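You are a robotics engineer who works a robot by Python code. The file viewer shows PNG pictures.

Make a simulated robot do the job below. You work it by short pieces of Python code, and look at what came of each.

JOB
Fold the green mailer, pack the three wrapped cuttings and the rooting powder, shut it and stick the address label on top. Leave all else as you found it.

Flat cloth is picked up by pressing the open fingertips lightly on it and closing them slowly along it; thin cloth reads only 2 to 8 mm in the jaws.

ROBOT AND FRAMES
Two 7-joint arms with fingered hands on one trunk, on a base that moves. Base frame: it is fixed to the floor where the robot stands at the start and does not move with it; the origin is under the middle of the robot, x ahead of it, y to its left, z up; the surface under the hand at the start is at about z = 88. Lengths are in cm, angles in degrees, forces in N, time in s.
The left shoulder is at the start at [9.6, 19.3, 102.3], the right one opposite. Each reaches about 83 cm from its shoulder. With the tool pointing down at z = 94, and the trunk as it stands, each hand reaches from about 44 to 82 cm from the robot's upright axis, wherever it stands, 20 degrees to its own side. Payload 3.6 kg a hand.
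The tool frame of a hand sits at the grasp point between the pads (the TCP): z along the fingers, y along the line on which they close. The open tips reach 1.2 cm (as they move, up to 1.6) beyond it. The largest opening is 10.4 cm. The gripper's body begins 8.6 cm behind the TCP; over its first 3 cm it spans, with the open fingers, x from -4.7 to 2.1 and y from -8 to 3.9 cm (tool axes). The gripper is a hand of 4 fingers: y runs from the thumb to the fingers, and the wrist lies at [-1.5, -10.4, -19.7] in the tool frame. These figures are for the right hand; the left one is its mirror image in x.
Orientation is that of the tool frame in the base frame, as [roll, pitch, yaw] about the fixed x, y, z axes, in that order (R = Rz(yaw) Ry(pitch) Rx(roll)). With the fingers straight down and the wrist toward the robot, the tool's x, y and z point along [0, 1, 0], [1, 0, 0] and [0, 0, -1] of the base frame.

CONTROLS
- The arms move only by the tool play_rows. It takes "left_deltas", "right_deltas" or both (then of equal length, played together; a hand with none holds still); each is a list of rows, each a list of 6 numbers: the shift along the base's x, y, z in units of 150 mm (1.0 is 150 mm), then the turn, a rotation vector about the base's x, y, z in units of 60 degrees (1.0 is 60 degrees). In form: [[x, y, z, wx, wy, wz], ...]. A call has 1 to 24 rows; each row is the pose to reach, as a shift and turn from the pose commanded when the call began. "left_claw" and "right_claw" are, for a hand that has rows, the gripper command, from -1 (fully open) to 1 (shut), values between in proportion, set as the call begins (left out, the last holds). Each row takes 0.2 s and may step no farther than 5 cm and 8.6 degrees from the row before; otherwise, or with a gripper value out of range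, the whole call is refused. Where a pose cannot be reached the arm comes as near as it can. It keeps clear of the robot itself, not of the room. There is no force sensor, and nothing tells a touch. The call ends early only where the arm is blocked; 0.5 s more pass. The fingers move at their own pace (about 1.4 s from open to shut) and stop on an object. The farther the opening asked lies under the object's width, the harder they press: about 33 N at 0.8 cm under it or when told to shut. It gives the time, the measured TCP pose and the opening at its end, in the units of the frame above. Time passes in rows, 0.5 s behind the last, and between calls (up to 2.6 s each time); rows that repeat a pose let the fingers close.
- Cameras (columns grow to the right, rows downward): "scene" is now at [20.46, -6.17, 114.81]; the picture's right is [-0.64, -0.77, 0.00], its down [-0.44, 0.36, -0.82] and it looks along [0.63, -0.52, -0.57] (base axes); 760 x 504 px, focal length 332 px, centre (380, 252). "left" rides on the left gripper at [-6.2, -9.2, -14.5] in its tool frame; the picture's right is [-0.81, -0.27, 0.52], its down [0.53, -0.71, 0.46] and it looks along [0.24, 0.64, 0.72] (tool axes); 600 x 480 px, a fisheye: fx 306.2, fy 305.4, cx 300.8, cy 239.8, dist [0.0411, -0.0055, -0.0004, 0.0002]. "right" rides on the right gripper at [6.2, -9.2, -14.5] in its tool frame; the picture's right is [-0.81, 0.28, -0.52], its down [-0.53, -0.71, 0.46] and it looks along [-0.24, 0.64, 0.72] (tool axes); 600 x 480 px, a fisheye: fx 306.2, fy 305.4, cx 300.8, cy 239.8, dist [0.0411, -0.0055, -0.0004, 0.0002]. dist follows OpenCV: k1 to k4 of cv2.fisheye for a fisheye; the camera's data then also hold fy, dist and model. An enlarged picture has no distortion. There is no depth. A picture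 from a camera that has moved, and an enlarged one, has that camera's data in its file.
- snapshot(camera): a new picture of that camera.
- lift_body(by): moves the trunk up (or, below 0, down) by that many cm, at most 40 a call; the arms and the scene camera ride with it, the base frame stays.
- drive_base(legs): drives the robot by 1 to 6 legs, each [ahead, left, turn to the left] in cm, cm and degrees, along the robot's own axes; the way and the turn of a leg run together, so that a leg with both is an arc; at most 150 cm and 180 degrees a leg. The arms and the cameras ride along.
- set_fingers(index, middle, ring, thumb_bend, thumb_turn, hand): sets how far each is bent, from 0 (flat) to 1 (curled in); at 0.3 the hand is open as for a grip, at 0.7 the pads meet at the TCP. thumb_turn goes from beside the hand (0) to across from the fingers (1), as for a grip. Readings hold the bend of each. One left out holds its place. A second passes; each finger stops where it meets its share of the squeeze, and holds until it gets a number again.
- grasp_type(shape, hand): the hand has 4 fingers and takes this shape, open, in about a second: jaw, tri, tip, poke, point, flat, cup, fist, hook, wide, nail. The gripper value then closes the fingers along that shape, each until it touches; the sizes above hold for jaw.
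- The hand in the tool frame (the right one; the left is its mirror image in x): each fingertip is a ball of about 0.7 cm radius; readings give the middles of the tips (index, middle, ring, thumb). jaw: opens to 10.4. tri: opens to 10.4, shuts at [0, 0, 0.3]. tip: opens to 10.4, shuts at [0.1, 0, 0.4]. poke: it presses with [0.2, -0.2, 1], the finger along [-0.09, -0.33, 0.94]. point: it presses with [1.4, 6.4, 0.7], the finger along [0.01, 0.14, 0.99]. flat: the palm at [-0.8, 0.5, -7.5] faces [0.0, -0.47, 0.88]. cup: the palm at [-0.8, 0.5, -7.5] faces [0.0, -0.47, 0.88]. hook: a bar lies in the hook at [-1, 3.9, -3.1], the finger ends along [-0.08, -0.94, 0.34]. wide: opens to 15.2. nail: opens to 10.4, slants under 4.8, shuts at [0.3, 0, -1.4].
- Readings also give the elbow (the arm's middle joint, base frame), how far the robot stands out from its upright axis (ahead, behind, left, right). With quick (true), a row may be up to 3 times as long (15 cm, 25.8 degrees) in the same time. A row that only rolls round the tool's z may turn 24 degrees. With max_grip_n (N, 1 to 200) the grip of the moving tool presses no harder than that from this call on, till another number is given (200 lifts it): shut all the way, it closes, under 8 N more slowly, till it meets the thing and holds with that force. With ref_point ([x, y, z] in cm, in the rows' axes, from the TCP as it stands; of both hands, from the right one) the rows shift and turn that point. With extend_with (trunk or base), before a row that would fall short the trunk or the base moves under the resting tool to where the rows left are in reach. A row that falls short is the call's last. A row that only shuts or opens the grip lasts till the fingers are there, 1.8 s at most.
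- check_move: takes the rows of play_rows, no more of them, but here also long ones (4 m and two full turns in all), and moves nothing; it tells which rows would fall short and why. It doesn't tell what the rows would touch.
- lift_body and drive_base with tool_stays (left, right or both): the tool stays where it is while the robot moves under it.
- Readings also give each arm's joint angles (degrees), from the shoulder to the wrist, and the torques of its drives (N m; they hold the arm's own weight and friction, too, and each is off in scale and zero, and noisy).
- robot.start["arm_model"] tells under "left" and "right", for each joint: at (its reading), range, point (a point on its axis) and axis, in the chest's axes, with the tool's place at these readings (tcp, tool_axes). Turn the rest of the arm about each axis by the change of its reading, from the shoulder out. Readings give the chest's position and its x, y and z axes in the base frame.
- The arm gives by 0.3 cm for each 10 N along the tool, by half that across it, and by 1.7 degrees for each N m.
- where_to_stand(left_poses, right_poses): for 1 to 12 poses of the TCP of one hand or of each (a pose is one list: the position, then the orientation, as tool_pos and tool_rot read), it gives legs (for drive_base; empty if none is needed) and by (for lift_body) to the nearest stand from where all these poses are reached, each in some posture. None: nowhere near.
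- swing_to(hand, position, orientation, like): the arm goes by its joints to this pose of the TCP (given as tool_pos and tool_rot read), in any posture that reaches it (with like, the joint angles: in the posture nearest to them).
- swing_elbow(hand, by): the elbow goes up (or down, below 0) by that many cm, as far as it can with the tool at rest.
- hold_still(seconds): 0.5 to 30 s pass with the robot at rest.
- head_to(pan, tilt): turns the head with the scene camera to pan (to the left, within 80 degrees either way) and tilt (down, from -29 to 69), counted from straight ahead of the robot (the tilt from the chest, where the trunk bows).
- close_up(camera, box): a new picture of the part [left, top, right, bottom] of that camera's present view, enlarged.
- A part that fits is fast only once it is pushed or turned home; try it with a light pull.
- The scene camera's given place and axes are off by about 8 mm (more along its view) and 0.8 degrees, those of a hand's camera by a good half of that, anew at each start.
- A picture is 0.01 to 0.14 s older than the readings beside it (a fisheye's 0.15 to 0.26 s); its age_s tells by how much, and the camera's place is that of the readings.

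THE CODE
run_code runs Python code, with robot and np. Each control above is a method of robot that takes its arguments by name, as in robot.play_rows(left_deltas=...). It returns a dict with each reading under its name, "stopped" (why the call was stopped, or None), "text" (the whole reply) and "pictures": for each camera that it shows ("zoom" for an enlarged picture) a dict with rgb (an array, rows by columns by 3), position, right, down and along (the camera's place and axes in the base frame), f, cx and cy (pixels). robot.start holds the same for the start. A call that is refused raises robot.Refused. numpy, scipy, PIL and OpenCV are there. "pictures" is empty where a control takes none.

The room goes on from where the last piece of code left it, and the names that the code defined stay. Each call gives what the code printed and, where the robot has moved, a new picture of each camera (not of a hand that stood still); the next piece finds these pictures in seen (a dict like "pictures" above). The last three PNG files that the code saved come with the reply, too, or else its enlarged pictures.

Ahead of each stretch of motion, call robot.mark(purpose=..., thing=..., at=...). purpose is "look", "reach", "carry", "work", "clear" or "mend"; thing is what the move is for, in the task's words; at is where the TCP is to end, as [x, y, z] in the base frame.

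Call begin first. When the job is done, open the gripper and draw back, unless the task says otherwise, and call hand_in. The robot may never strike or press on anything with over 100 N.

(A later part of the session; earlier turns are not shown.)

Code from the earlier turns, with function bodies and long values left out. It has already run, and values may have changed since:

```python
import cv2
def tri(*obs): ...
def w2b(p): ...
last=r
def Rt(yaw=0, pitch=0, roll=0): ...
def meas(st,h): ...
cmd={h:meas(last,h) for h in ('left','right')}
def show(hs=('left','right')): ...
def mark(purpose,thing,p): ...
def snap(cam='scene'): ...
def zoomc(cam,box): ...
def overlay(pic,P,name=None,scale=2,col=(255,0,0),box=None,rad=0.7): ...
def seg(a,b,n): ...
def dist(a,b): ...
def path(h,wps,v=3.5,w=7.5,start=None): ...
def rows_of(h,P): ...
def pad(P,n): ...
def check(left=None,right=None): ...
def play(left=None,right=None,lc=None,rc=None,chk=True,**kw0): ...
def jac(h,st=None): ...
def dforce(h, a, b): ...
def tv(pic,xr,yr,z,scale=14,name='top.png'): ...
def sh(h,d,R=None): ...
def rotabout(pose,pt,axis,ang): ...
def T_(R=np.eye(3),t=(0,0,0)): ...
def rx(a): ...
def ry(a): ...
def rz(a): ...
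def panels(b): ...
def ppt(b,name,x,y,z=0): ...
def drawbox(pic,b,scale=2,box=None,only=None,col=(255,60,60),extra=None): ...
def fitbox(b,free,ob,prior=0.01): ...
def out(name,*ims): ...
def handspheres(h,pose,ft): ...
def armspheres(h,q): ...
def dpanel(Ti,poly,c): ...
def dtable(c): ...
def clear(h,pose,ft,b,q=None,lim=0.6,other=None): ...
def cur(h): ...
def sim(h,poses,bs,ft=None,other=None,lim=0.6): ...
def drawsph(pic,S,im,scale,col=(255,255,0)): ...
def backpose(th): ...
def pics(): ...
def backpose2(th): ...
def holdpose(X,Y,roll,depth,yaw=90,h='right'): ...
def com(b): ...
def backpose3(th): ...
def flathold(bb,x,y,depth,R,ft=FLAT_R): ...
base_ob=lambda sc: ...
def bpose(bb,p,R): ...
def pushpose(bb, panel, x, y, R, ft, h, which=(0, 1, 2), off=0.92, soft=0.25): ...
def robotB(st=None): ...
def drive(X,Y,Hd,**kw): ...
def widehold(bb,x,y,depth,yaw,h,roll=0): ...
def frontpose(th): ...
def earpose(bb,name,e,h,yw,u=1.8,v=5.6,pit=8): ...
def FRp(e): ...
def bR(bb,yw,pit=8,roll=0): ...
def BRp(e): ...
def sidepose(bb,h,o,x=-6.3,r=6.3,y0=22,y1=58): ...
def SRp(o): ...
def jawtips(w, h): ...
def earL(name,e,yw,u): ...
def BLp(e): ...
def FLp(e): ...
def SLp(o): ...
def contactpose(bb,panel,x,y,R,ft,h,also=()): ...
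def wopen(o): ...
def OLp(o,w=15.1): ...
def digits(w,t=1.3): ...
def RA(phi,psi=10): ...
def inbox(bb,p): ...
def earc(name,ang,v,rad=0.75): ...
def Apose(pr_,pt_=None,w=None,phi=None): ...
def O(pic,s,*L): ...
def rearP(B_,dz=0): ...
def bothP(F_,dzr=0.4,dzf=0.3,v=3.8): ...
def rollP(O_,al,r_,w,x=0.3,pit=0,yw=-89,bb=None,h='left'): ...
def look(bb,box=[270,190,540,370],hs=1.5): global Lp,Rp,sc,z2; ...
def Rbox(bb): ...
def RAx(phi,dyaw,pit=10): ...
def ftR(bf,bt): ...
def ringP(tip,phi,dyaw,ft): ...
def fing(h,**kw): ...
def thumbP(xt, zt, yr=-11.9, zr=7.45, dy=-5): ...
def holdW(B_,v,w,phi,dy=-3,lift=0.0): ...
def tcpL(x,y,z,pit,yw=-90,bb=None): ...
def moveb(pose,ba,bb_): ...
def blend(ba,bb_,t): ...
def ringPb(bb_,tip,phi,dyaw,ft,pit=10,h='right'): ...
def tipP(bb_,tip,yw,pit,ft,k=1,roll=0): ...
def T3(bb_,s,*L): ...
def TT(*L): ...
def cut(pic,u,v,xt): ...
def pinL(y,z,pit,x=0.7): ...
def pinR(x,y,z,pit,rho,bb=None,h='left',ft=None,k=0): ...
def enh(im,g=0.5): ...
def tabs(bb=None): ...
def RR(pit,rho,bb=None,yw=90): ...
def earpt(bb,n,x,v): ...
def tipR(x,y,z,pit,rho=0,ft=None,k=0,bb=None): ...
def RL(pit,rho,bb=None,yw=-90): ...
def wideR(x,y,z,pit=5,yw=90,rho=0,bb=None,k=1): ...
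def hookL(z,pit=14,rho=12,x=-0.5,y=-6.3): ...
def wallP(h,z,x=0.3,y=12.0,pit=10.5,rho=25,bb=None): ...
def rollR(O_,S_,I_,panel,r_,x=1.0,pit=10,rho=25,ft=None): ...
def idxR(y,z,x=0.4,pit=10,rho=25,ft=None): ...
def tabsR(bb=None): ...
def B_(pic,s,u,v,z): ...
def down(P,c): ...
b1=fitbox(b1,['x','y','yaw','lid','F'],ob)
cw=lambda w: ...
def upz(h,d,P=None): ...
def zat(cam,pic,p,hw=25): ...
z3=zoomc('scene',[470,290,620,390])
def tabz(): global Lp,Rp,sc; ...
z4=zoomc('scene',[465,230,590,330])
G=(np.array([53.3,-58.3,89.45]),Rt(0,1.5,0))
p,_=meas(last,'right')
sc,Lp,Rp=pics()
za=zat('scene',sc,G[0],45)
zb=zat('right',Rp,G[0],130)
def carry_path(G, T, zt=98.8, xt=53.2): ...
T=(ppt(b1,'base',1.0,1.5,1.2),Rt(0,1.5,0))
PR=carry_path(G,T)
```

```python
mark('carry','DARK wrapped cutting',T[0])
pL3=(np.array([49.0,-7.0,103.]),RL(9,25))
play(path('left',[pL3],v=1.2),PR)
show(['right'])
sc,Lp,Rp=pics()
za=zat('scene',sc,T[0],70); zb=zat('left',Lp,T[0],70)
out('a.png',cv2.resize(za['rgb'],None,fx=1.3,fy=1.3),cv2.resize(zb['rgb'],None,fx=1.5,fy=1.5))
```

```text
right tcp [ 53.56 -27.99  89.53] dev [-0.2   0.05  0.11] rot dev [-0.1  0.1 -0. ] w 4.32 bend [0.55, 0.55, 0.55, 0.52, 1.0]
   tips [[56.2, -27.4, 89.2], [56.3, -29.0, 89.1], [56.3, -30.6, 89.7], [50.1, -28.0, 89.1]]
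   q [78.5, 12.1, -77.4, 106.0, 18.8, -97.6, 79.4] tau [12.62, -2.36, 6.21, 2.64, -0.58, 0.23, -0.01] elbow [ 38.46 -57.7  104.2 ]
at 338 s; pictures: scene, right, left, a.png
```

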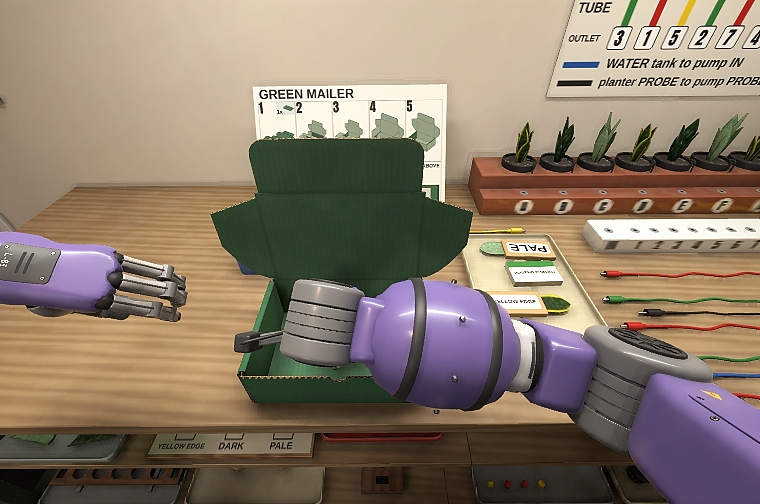

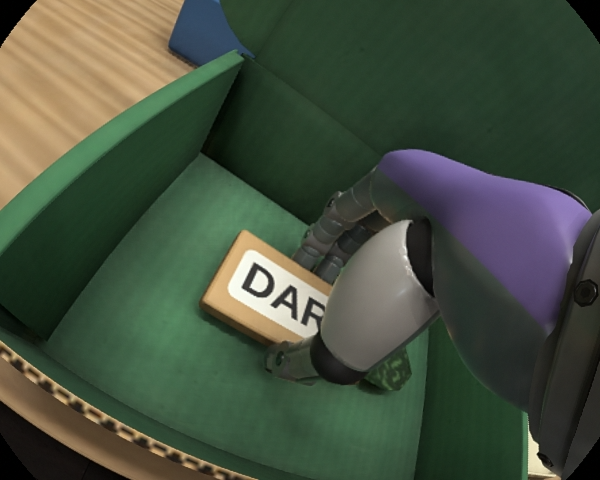

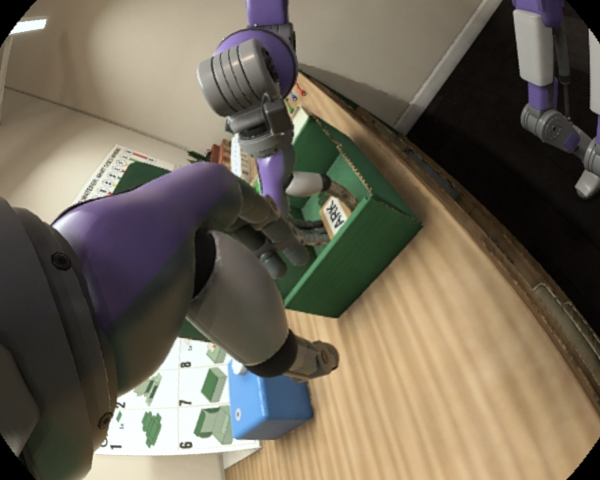

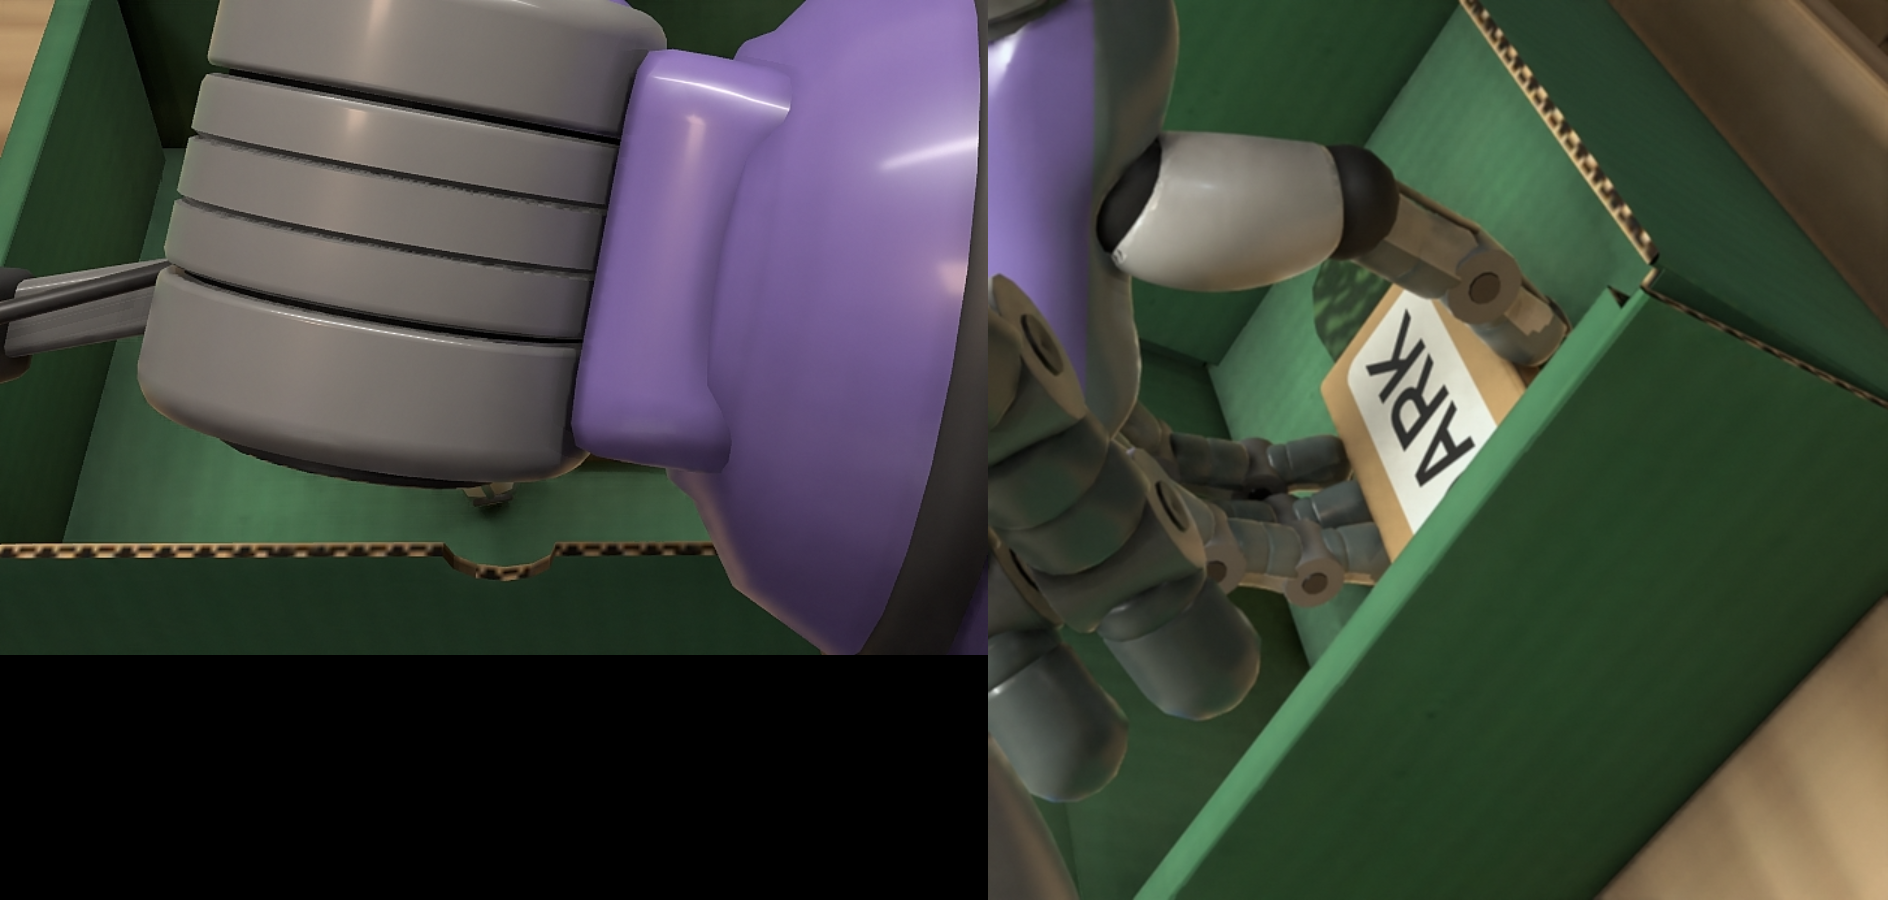

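```python
z5=zoomc('scene',[465,230,590,330]); 
print('YEL',[B_(z4,2,u,v,89.8).tolist() for u,v in [(312,615),(715,617),(374,838),(974,834)]])
print('POW bottom',[B_(z4,2,u,v,88.5).tolist() for u,v in [(622,569),(528,370),(750,566)]])
for zt in (89.9,90.1,90.3): print('POW top',zt,[B_(z4,2,u,v,zt).tolist() for u,v in [(637,523),(545,322),(1002,309)]])
print('PALE',[B_(z4,2,u,v,89.8).tolist() for u,v in [(494,99),(974,114),(1054,276),(548,261)]])
def back_path(G,zt=98.2,xt=53.0,pre=3.5):
    p,R=cmd['right']
    w=[(p+[-0.2,0,max(2.0,zt-2.5-p[2])],R,3.0),(np.array([xt,p[1]-3.0,zt]),R,3.4),(np.array([xt,-49.5,zt]),R,4.0),(np.array([xt+2.0,-54.0,zt-0.4]),G[1],3.8),(G[0]+[0,0,pre],G[1],3.6)]
    return path('right',w)
G=(np.array([61.4,-55.6,89.6]),Rt(-0.5,1.5,0))
PR=back_path(G)
sim('right',PR,[b1]*len(PR),jawtips(6.1,'right'),lim=1.2)
out('a.png',cv2.resize(z5['rgb'],None,fx=2,fy=2,interpolation=cv2.INTER_CUBIC))
```

```text
YEL [[63.9, -53.1, 89.8], [63.8, -60.2, 89.8], [58.9, -53.0, 89.8], [58.9, -62.9, 89.8]]
POW bottom [[66.1, -59.7, 88.5], [71.5, -59.5, 88.5], [66.2, -62.1, 88.5]]
POW top 89.9 [[66.0, -59.5, 89.9], [71.4, -59.4, 89.9], [71.7, -68.4, 89.9]]
POW top 90.1 [[65.8, -59.4, 90.1], [71.2, -59.3, 90.1], [71.4, -68.3, 90.1]]
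POW top 90.3 [[65.6, -59.3, 90.3], [70.9, -59.2, 90.3], [71.2, -68.1, 90.3]]
PALE [[78.4, -60.5, 89.8], [77.8, -70.3, 89.8], [72.7, -69.9, 89.8], [73.3, -60.1, 89.8]]
0 [ 53.7 -28.   91.5] e0.0 [ 93  14 -89 107  31 -93  91] ['B:f1_50 0.9in', 'lid:f2_50 1.2in']
1 [ 53.6 -28.   93.6] e0.0 [104  13 -97 109  40 -90  99] ['lid:f1_50 1.1in']
2 [ 53.6 -28.   95.7] e0.0 [ 112   13 -101  110   46  -87  102] []
3 [ 53.3 -29.5  97. ] e0.0 [ 116   15 -103  113   49  -86  104] []
4 [ 53.  -31.   98.2] e0.0 [ 119   18 -104  116   51  -85  104] []
5 [ 53.  -34.7  98.2] e0.0 [ 119   25 -104  121   50  -84  103] []
6 [ 53.  -38.4  98.2] e0.0 [ 118   32 -104  125   48  -83   99] []
7 [ 53.  -42.1  98.2] e0.0 [ 116   40 -102  128   46  -82   95] ['OR:th_100 0.9out', 'SR:th_100 0.8out', 'IR:f0_100 1.1in']
8 [ 53.  -45.8  98.2] e0.0 [ 114   48 -100  131   45  -80   89] []
9 [ 53.  -49.5  98.2] e0.0 [112  56 -97 132  45 -77  83] []
10 [ 54.  -51.8  98. ] e0.0 [109  59 -94 130  45 -75  78] []
11 [ 55.  -54.   97.8] e0.0 [107  62 -92 128  46 -72  73] []
12 [ 57.1 -54.5  96.2] e0.0 [103  61 -90 122  45 -69  71] []
13 [ 59.3 -55.1  94.7] e0.0 [100  59 -89 116  44 -66  68] []
14 [ 61.4 -55.6  93.1] e0.0 [ 97  57 -87 110  43 -63  65] []
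at 338 s; pictures: a.png
```

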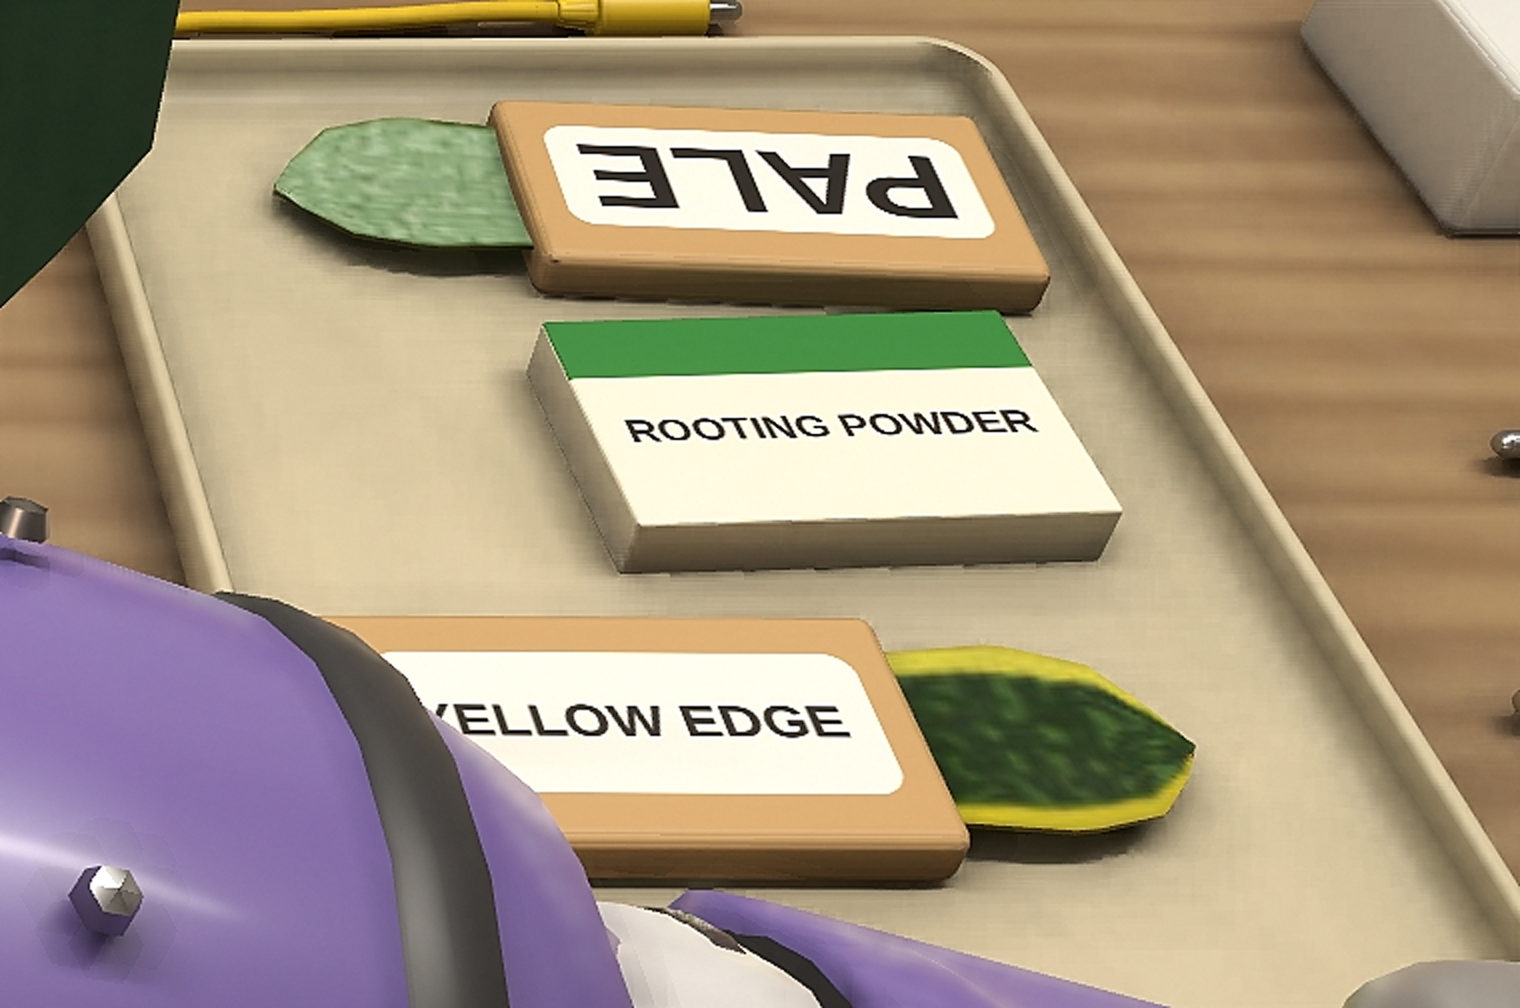

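```python
G=(np.array([61.45,-56.0,89.55]),Rt(-0.5,1.5,0))
def pick(G,name,wo=6.1,wc=4.0,zlim=0.5):
    mark('clear','cutting laid in the mailer',cmd['right'][0]+[0,0,6])
    play(None,[cmd['right']],rc=cw(wo))
    print('open',last['right_grip_width'])
    PR=back_path(G,zt=98.6); PR+=path('right',[(G[0]+[0,0,1.8],G[1],1.8),(G[0],G[1],0.9)],start=PR[-1])
    mark('reach',name,G[0])
    play(None,PR)
    show(['right'])
    if meas(last,'right')[0][2]-G[0][2]<zlim:
        play(None,[G],rc=cw(wc),max_grip_n=15); show(['right'])
    view(G[0])
def view(p):
    global sc,Lp,Rp
    sc,Lp,Rp=pics()
    za=zat('scene',sc,p,45); zb=zat('right',Rp,p,130)
    out('a.png',cv2.resize(za['rgb'],None,fx=1.3,fy=1.3),cv2.resize(zb['rgb'],None,fx=1.5,fy=1.5))
pick(G,'YELLOW EDGE wrapped cutting')
```

```text
open 6.51
right tcp [ 61.38 -55.92  89.79] dev [-0.07  0.08  0.24] rot dev [-0.2  0.   0.1] w 6.08 bend [0.47, 0.46, 0.47, 0.47, 0.99]
   tips [[65.0, -55.3, 89.5], [65.2, -57.1, 89.5], [65.1, -58.8, 89.8], [57.4, -55.9, 89.4]]
   q [73.3, 52.8, -61.7, 107.8, 36.0, -67.6, 54.6] tau [11.82, 3.48, 6.29, 1.8, -0.18, 0.17, -0.06] elbow [ 29.45 -77.29 109.41]
right tcp [ 61.44 -55.8   89.76] dev [-0.01  0.2   0.21] rot dev [-0.1  0.1  0.2] w 4.64 bend [0.53, 0.53, 0.53, 0.53, 1.0]
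   tips [[64.3, -55.2, 89.5], [64.5, -56.9, 89.6], [64.5, -58.6, 89.9], [58.3, -55.8, 89.4]]
   q [73.4, 52.8, -61.7, 107.9, 36.2, -67.7, 54.6] tau [11.77, 3.87, 6.57, 1.61, -0.53, 0.37, -0.01] elbow [ 29.45 -77.29 109.41]
at 345 s; pictures: scene, right, a.png
```

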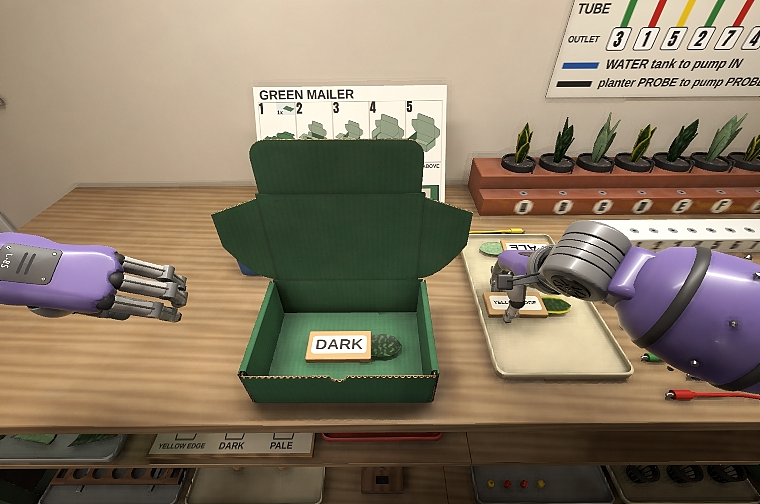

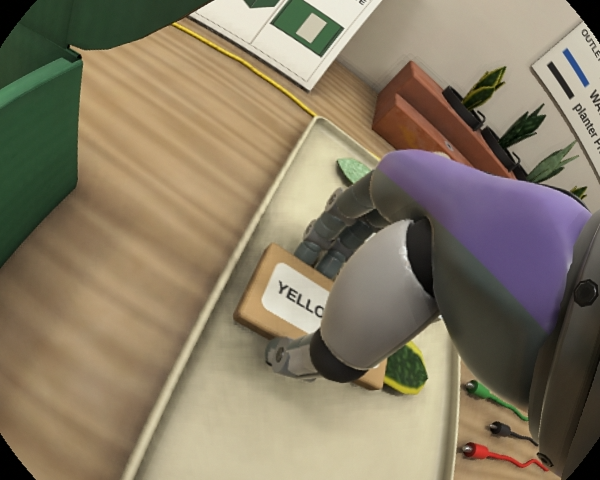

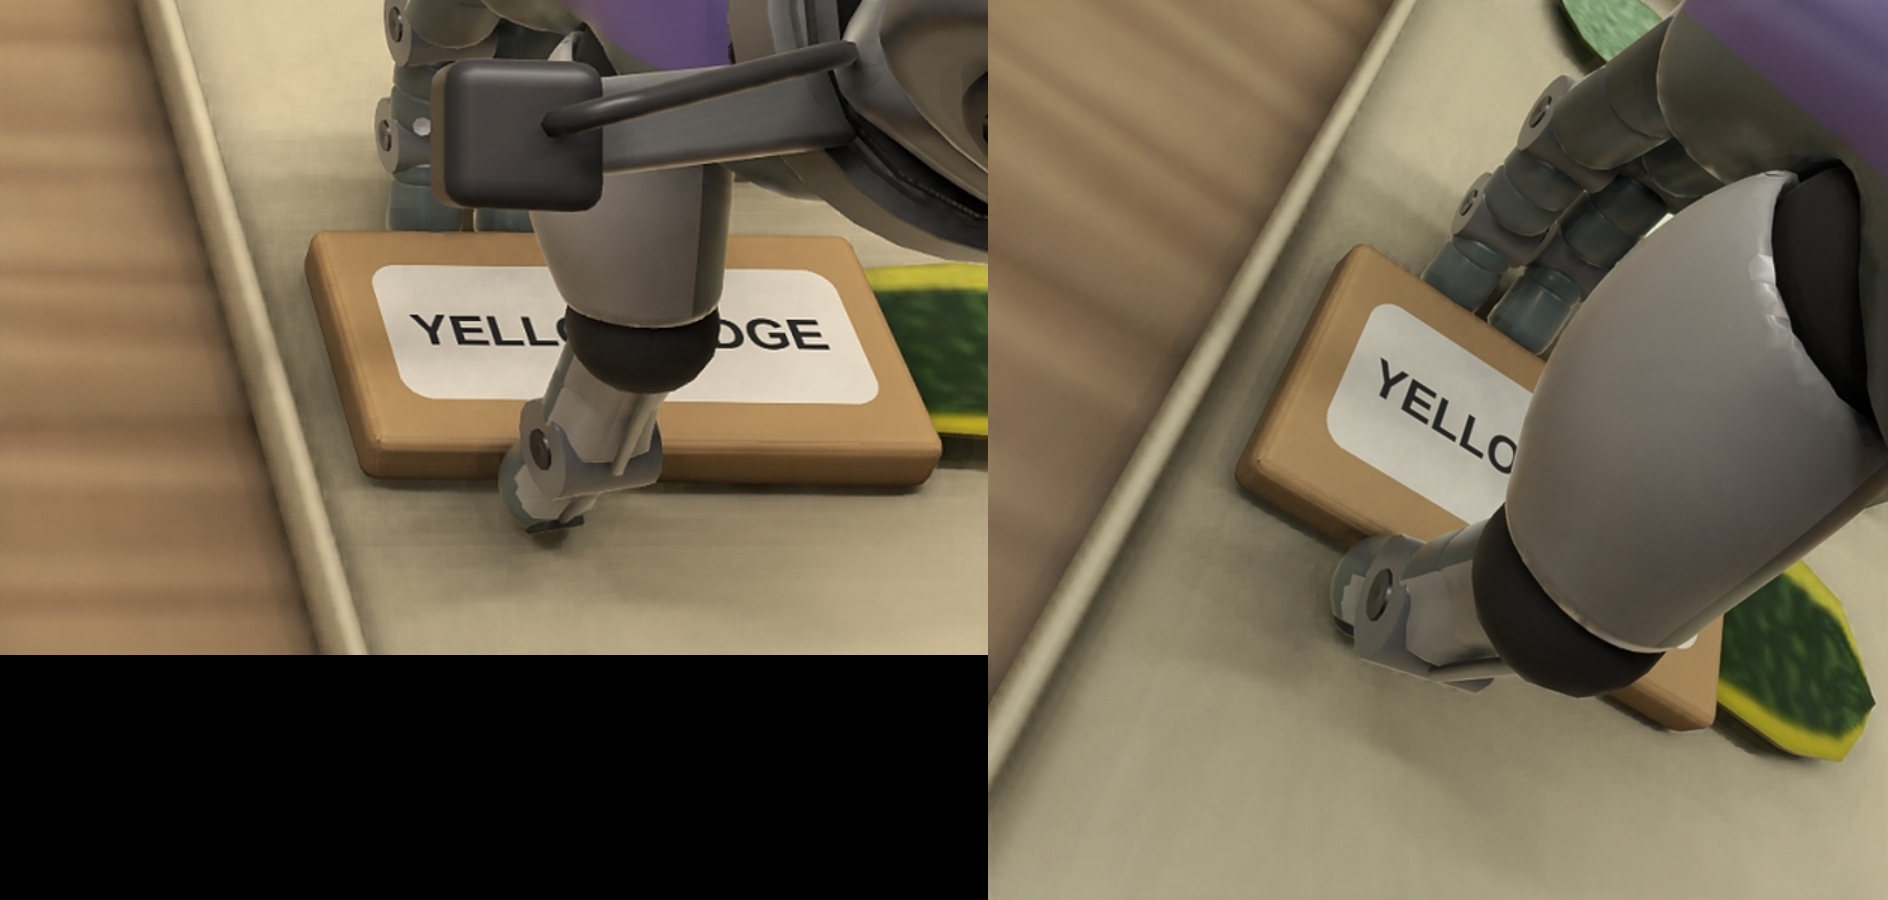

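```python
C=np.array([B_(sc,1,u,v,89.55) for u,v in [(310.5,331),(370.5,331),(370.5,357),(305.5,357)]]); c=C.mean(0); print(C,c,inbox(b1,c))
T=(np.array([c[0]+0.15,c[1]+2.0,89.45+1.3]),Rt(-0.3,1.5,0))
PR=carry_path(G,T)
sim('right',PR[2:9],[b1]*len(PR),last['right_fingertips'],lim=1.5)
mark('carry','YELLOW EDGE wrapped cutting',T[0])
play(None,PR)
show(['right'])
def view2(p):
    global sc,Lp,Rp
    sc,Lp,Rp=pics()
    za=zat('right',Rp,p,150); zb=zat('left',Lp,p,55)
    out('a.png',cv2.resize(za['rgb'],None,fx=1.5,fy=1.5),cv2.resize(zb['rgb'],None,fx=1.5,fy=1.5))
view2(T[0])
```

```text
[[ 55.7 -23.4  89.6]
 [ 55.7 -33.1  89.6]
 [ 51.  -33.2  89.6]
 [ 51.  -23.4  89.6]] [ 53.35 -28.27  89.6 ] [0.59 1.26 1.38]
0 [ 60.4 -56.   94. ] e0.0 [ 78  56 -61 113  41 -72  55] []
1 [ 58.4 -55.8  95.2] e0.0 [ 80  59 -63 118  42 -74  58] []
2 [ 56.3 -55.7  96.4] e0.0 [ 82  61 -65 124  43 -76  61] []
3 [ 54.2 -55.5  97.6] e0.0 [ 84  64 -67 129  44 -77  64] []
4 [ 53.7 -52.8  98.2] e0.0 [ 89  60 -71 130  44 -81  69] []
5 [ 53.2 -50.   98.8] e0.0 [ 96  56 -78 132  44 -84  75] []
6 [ 53.2 -46.5  98.8] e0.0 [103  50 -85 130  44 -86  82] []
right tcp [ 53.26 -26.11  90.84] dev [-0.24  0.17  0.09] rot dev [-0.1  0.   0. ] w 4.58 bend [0.53, 0.53, 0.53, 0.55, 1.0]
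   tips [[56.3, -25.6, 90.5], [56.3, -27.2, 90.7], [56.3, -28.9, 91.0], [50.1, -26.2, 90.5]]
   q [87.3, 9.6, -85.0, 104.2, 26.2, -96.5, 87.8] tau [14.55, -1.85, 7.29, 2.9, -0.69, 0.05, 0.04] elbow [ 40.63 -56.53 108.24]
at 349 s; pictures: scene, right, a.png
```

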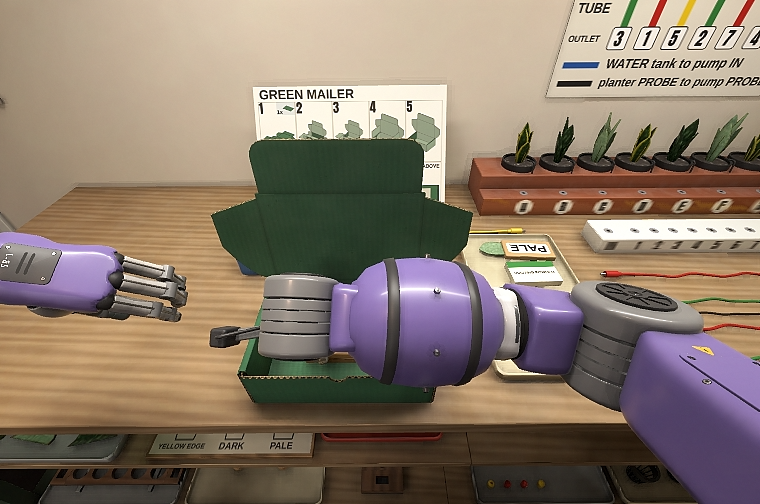

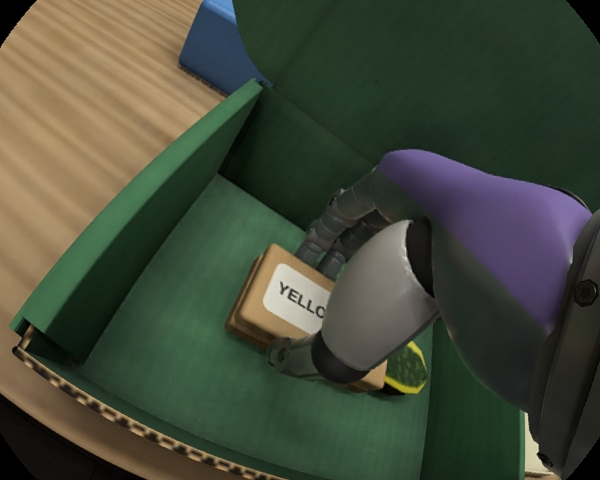

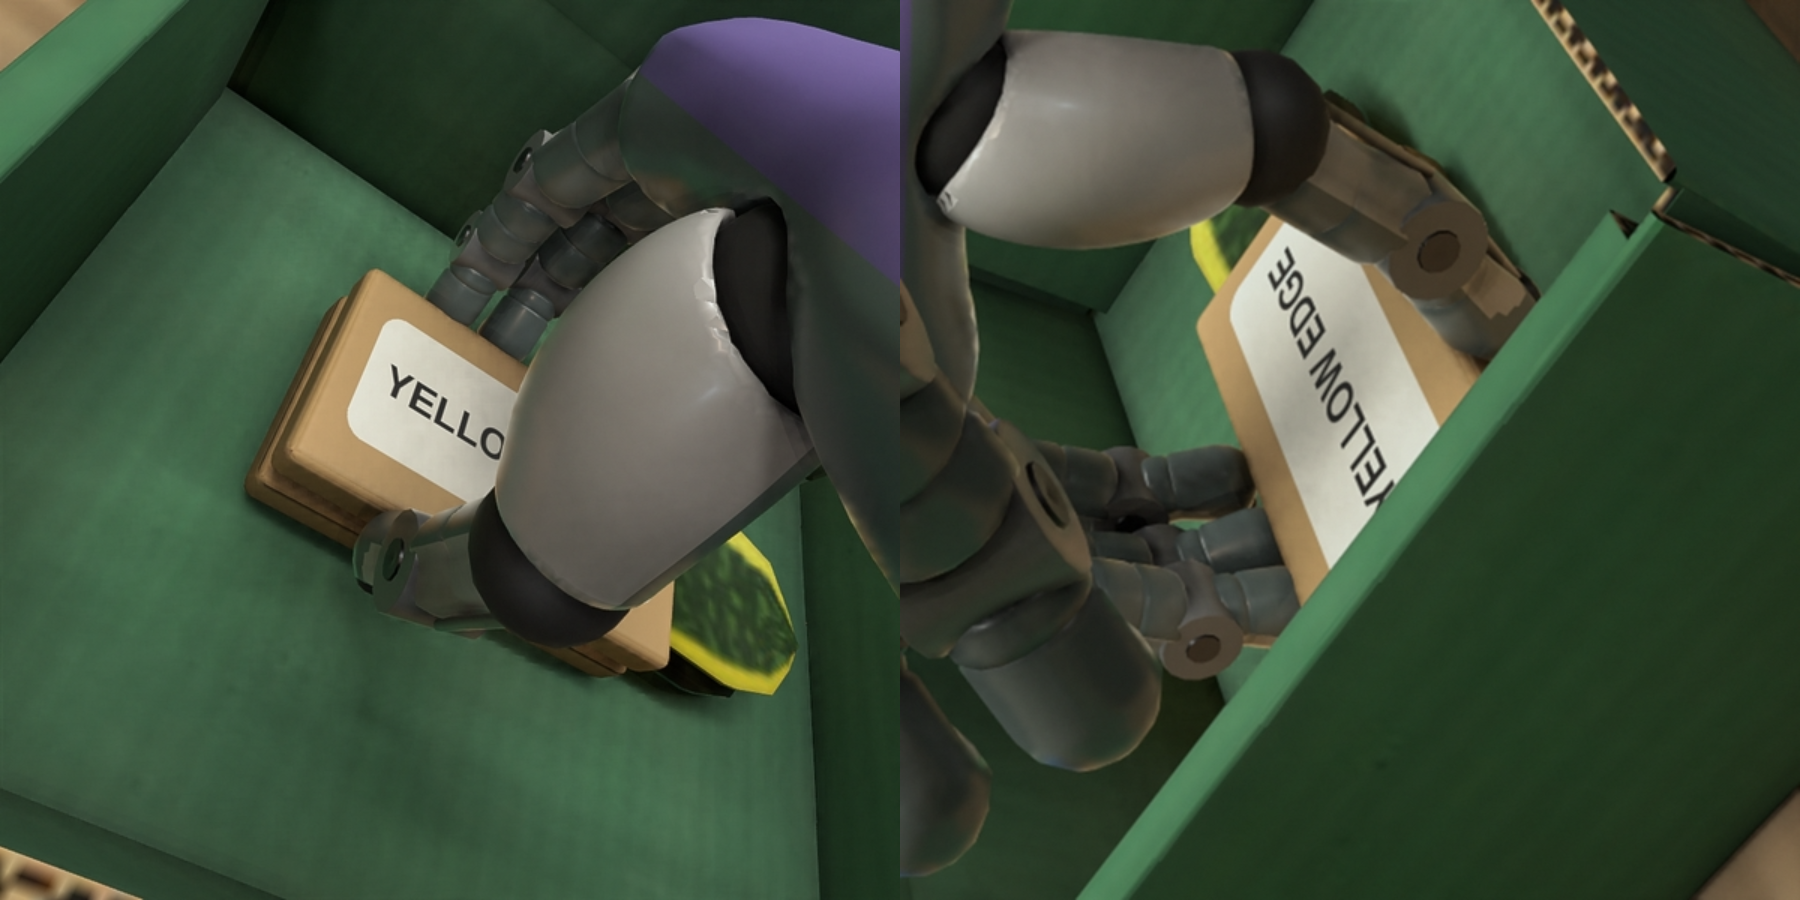

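```python
C=np.array([B_(z5,2,u,v,90.1) for u,v in [(543,323),(999,311),(1121,512),(636,526)]]); pw=C.mean(0); print(C,pw)
b0=dict(b1,yaw=0)
Rp90=rz(2.0)@RR(0,14,b0)
G=(np.array([pw[0]-0.15,pw[1],89.85]),Rp90)
p,R=cmd['right']
w=[(p+[-0.2,0,4.8],R,3.0),(np.array([52.6,-30,98.8]),Rt(8,1.5,0),3.4),(np.array([52.6,-49.5,99.3]),rz(0)@RR(0,9,b0,yw=50),4.0),(np.array([57.5,-58.5,98.]),RR(0,12,b0,yw=75),3.8),(G[0]+[-0.8,0,4.0],G[1],3.6),(G[0]+[0,0,1.6],G[1],2.0),(G[0],G[1],0.8)]
PR=path('right',w,w=8.2)
FT=[jawtips(6.1 if i<3 else 10.4,'right') for i in range(len(PR))]
sim('right',PR,[b1]*len(PR),FT,lim=1.5); print(check(None,PR))
T=(np.array([53.2,-28.9,92.15]),RR(0,14))
sim('right',[T,(T[0]+[-0.6,0,8],T[1])],[b1]*2,jawtips(10.4,'right'),lim=2.5)
```

```text
[[ 71.2 -59.3  90.1]
 [ 71.4 -68.3  90.1]
 [ 66.  -68.3  90.1]
 [ 65.7 -59.4  90.1]] [ 68.58 -63.82  90.1 ]
0 [ 53.4 -26.3  93.2] e0.0 [101  10 -95 106  38 -92  98] ['B:f1_50 1.4in', 'lid:f1_50 1.3in']
1 [ 53.3 -26.3  95.6] e0.0 [ 111    9 -100  107   46  -88  103] []
2 [ 53.  -28.1  97.2] e0.0 [ 115   14 -102  113   49  -84  101] []
3 [ 52.6 -30.   98.8] e0.0 [ 118   19 -101  117   50  -82   96] ['lid:f2_75 1.1in']
4 [ 52.6 -33.2  98.9] e0.0 [ 116   28 -100  123   47  -77   87] ['lid:f2_75 1.0in']
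5 [ 52.6 -36.5  99. ] e0.0 [114  37 -98 127  45 -72  76] ['lid:f2_75 0.9in']
6 [ 52.6 -39.8  99. ] e0.0 [111  45 -95 129  46 -66  63] ['lid:f2_75 1.0in']
7 [ 52.6 -43.   99.1] e0.0 [108  54 -92 130  50 -59  49] ['lid:f2_75 1.4in', 'DR:f2_75 1.2in']
8 [ 52.6 -46.2  99.2] e0.0 [106  61 -90 129  57 -52  33] ['DR:f2_75 1.5in']
9 [ 52.6 -49.5  99.3] e0.0 [104  68 -88 127  67 -46  14] []
10 [ 53.8 -51.8  99. ] e0.0 [102  69 -85 121  79 -44  -5] ['DR:f2_75 1.1in']
11 [ 55.  -54.   98.6] e0.0 [100  70 -82 115  90 -45 -23] []
12 [ 56.3 -56.2  98.3] e0.0 [ 97  69 -79 108  99 -48 -40] []
13 [ 57.5 -58.5  98. ] e0.0 [ 94  68 -75 101 106 -54 -55] []
14 [ 60.  -59.8  97. ] e0.0 [ 92  63 -71  91 109 -59 -65] []
15 [ 62.6 -61.2  95.9] e0.0 [ 90  58 -68  80 110 -65 -75] []
16 [ 65.1 -62.5  94.9] e0.0 [ 91  51 -65  67 110 -71 -85] []
17 [ 67.6 -63.8  93.8] e0.0 [ 93  44 -64  51 109 -77 -97] []
18 [ 68.  -63.8  92.6] e0.0 [ 92  42 -62  48 108 -77 -99] []
19 [ 68.4 -63.8  91.4] e0.0 [  91   40  -61   44  107  -78 -101] []
20 [ 68.4 -63.8  90.6] e0.0 [  90   39  -60   43  106  -77 -102] ['TABLE:f0_100 1.5']
21 [ 68.4 -63.8  89.8] e0.0 [  89   38  -59   42  105  -77 -103] ['TABLE:f0_100 0.7']
True
0 [ 53.2 -28.9  92.2] e0.0 [ 88  28 -77 105  67 -57 -21] ['TABLE:f0_100 3.0']
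1 [ 52.6 -28.9 100.2] e0.0 [ 96  28 -73 109  74 -64 -17] []
at 349 s; pictures: scene
```

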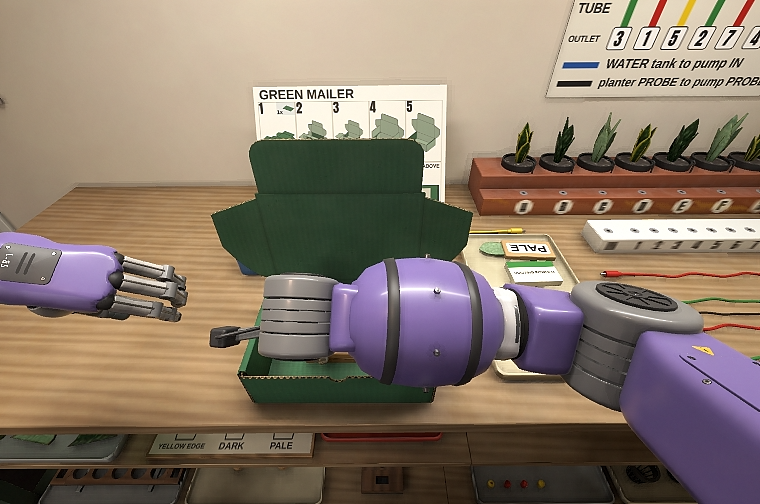

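```python
p,R=cmd['right']
mark('clear','YELLOW EDGE cutting laid in the mailer',[51.6,-30,98.8])
play(None,[(p,R)]*3+path('right',[(p+[-0.2,0,4.8],R,2.6),(np.array([51.6,-30,98.8]),Rt(8,1.5,0),3.4)]),rc=cw(6.1))
w=[(np.array([51.3,-49.5,99.3]),RR(0,9,b0,yw=50),4.0),(np.array([56.8,-59.0,98.]),RR(0,12,b0,yw=75),3.8),(G[0]+[-0.8,0,4.0],G[1],3.6),(G[0]+[0,0,1.6],G[1],2.0),(G[0],G[1],0.8)]
mark('reach','rooting powder',G[0])
play(None,path('right',w,w=8.2),rc=cw(10.5))
show(['right'])
if meas(last,'right')[0][2]-G[0][2]<0.5:
    play(None,[G],rc=cw(8.0),max_grip_n=15); show(['right'])
view(G[0])
```

```text
right tcp [ 68.34 -63.76  89.8 ] dev [-0.08  0.06 -0.05] rot dev [ 0.1   0.   -0.18] w 9.77 bend [0.3, 0.3, 0.3, 0.35, 0.97]
   tips [[67.7, -57.9, 89.3], [69.3, -57.8, 89.7], [70.8, -57.7, 90.6], [68.6, -69.8, 89.7]]
   q [92.7, 40.3, -69.8, 43.2, 113.7, -73.8, -103.8] tau [17.49, 2.79, 5.82, 1.92, 0.59, 0.14, 0.05] elbow [ 36.48 -72.11 113.66]
right tcp [ 68.29 -63.72  89.98] dev [-0.13  0.1   0.13] rot dev [ 0.  -0.1 -0.1] w 8.39 bend [0.37, 0.37, 0.4, 0.39, 0.98]
   tips [[67.7, -58.8, 89.5], [69.3, -58.6, 89.8], [70.8, -59.0, 90.6], [68.4, -68.6, 89.7]]
   q [92.7, 40.4, -69.8, 43.4, 113.7, -73.7, -103.7] tau [17.1, 2.78, 5.75, 1.72, 0.72, 0.02, 0.01] elbow [ 36.84 -72.13 113.46]
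at 357 s; pictures: scene, right, a.png
```

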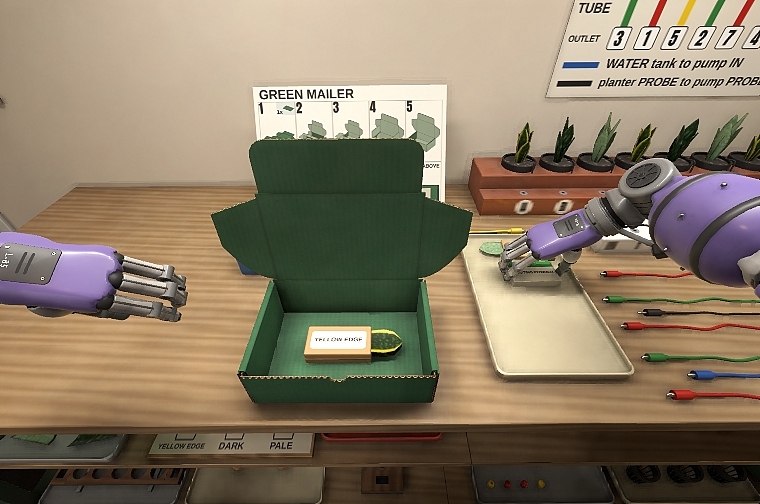

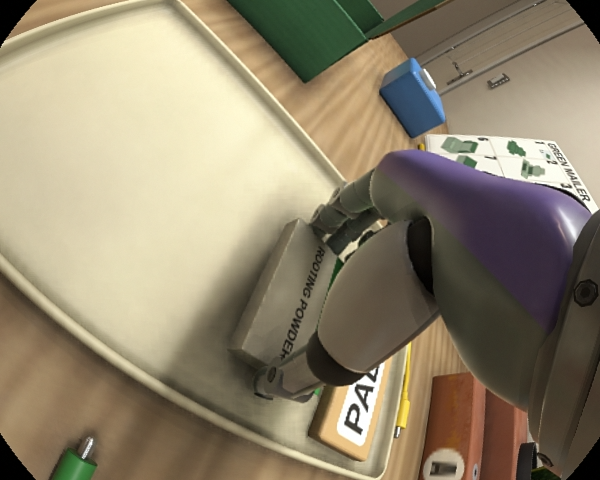

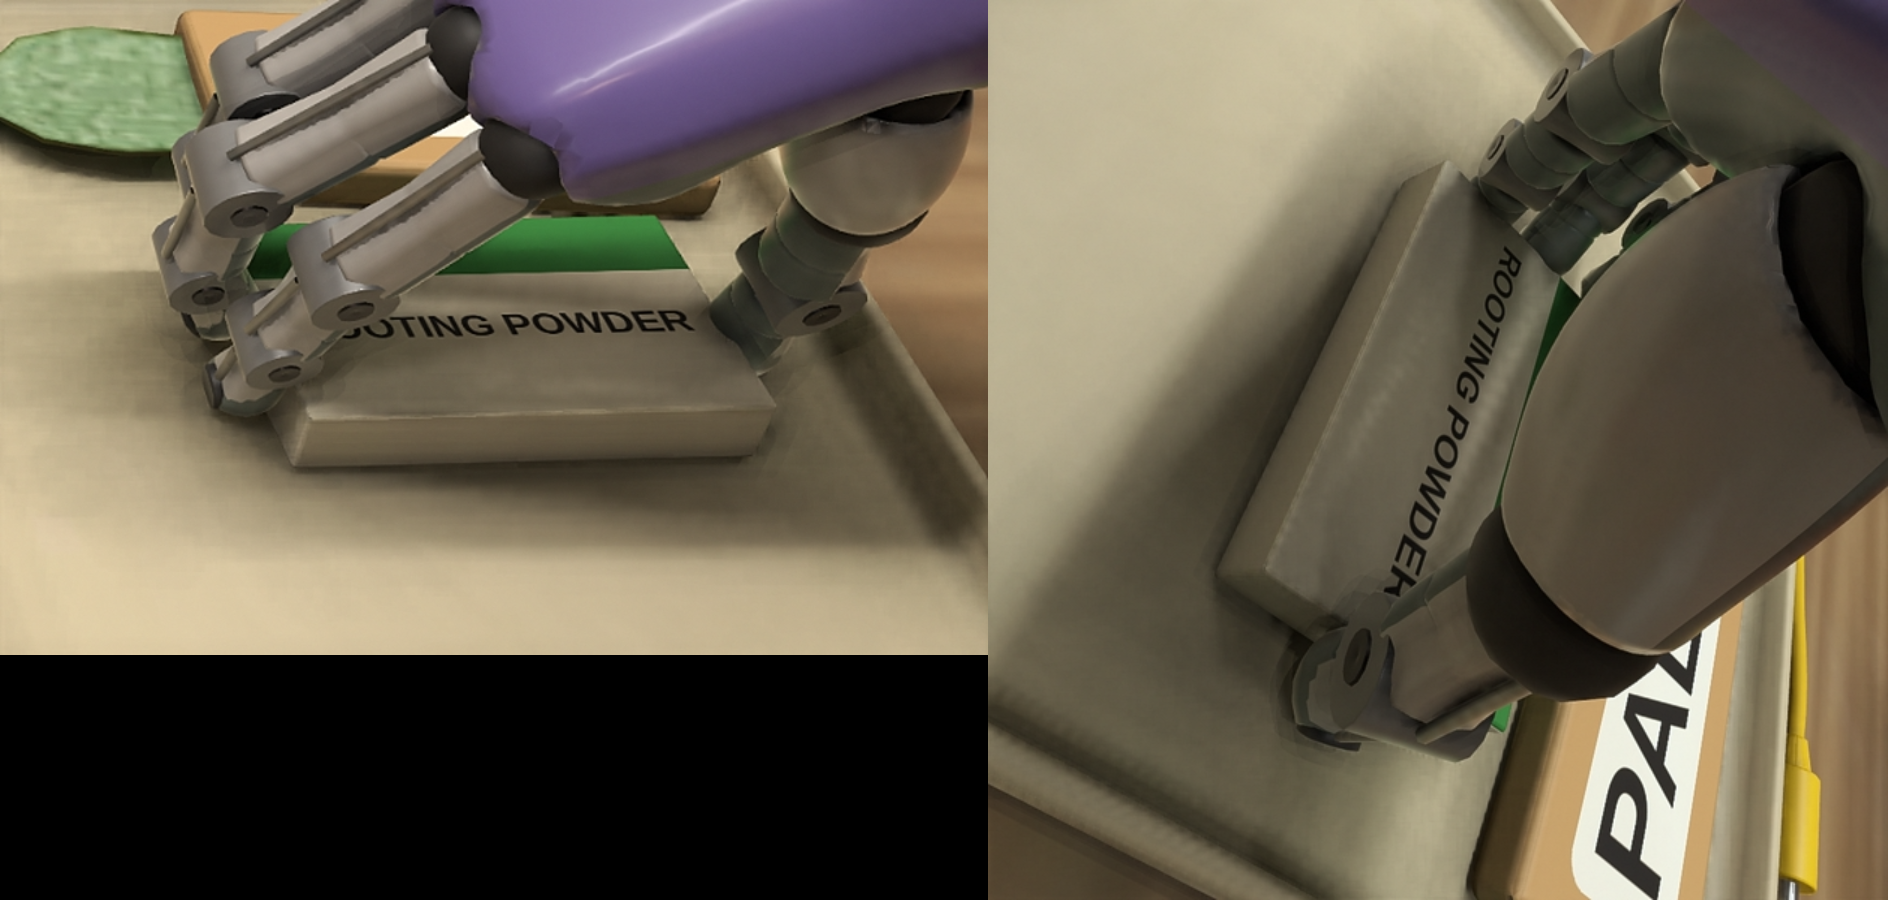

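```python
C=np.array([B_(sc,1,u,v,90.85) for u,v in [(310,326.5),(370.5,326.5),(371,353.5),(304,353.5)]]); c=C.mean(0); print(C,c)
T=(np.array([c[0]-0.05,c[1]-0.4,92.25]),RR(0,14))
w=[(G[0]+[0,0,1.2],G[1],1.2),(np.array([66.5,-63.3,94.3]),G[1],2.8),(np.array([55.5,-58.5,98.3]),T[1],3.7),(np.array([52.4,-52,99.2]),T[1],3.7),(np.array([52.3,T[0][1]-2.5,99.2]),T[1],3.8),(T[0]+[-0.5,0,4.6],T[1],3.0),(T[0]+[0,0,1.2],T[1],2.0),(T[0],T[1],0.6)]
PR=path('right',w)
ok=all(not clear('right',P,last['right_fingertips'],b1,None,1.0) for P in PR[2:]); print(ok,len(PR))
if ok:
    mark('carry','rooting powder',T[0]); play(None,PR); show(['right']); view2(T[0])
```

```text
[[ 55.7 -23.6  90.8]
 [ 55.6 -33.2  90.8]
 [ 50.8 -33.3  90.8]
 [ 50.8 -23.5  90.8]] [ 53.23 -28.4   90.8 ]
True 21
right tcp [ 52.93 -28.75  92.74] dev [-0.25  0.05  0.49] rot dev [ 0.77 -0.3   0.06] w 8.09 bend [0.36, 0.39, 0.42, 0.39, 0.98]
   tips [[52.5, -23.7, 92.3], [54.2, -24.0, 92.8], [55.7, -24.4, 93.5], [52.9, -33.6, 92.4]]
   q [93.8, 28.9, -83.7, 105.6, 69.6, -51.3, -18.1] tau [12.11, 0.84, 5.21, 0.87, -0.11, -0.13, -0.01] elbow [ 39.74 -66.69 112.12]
at 362 s; pictures: scene, right, a.png
```

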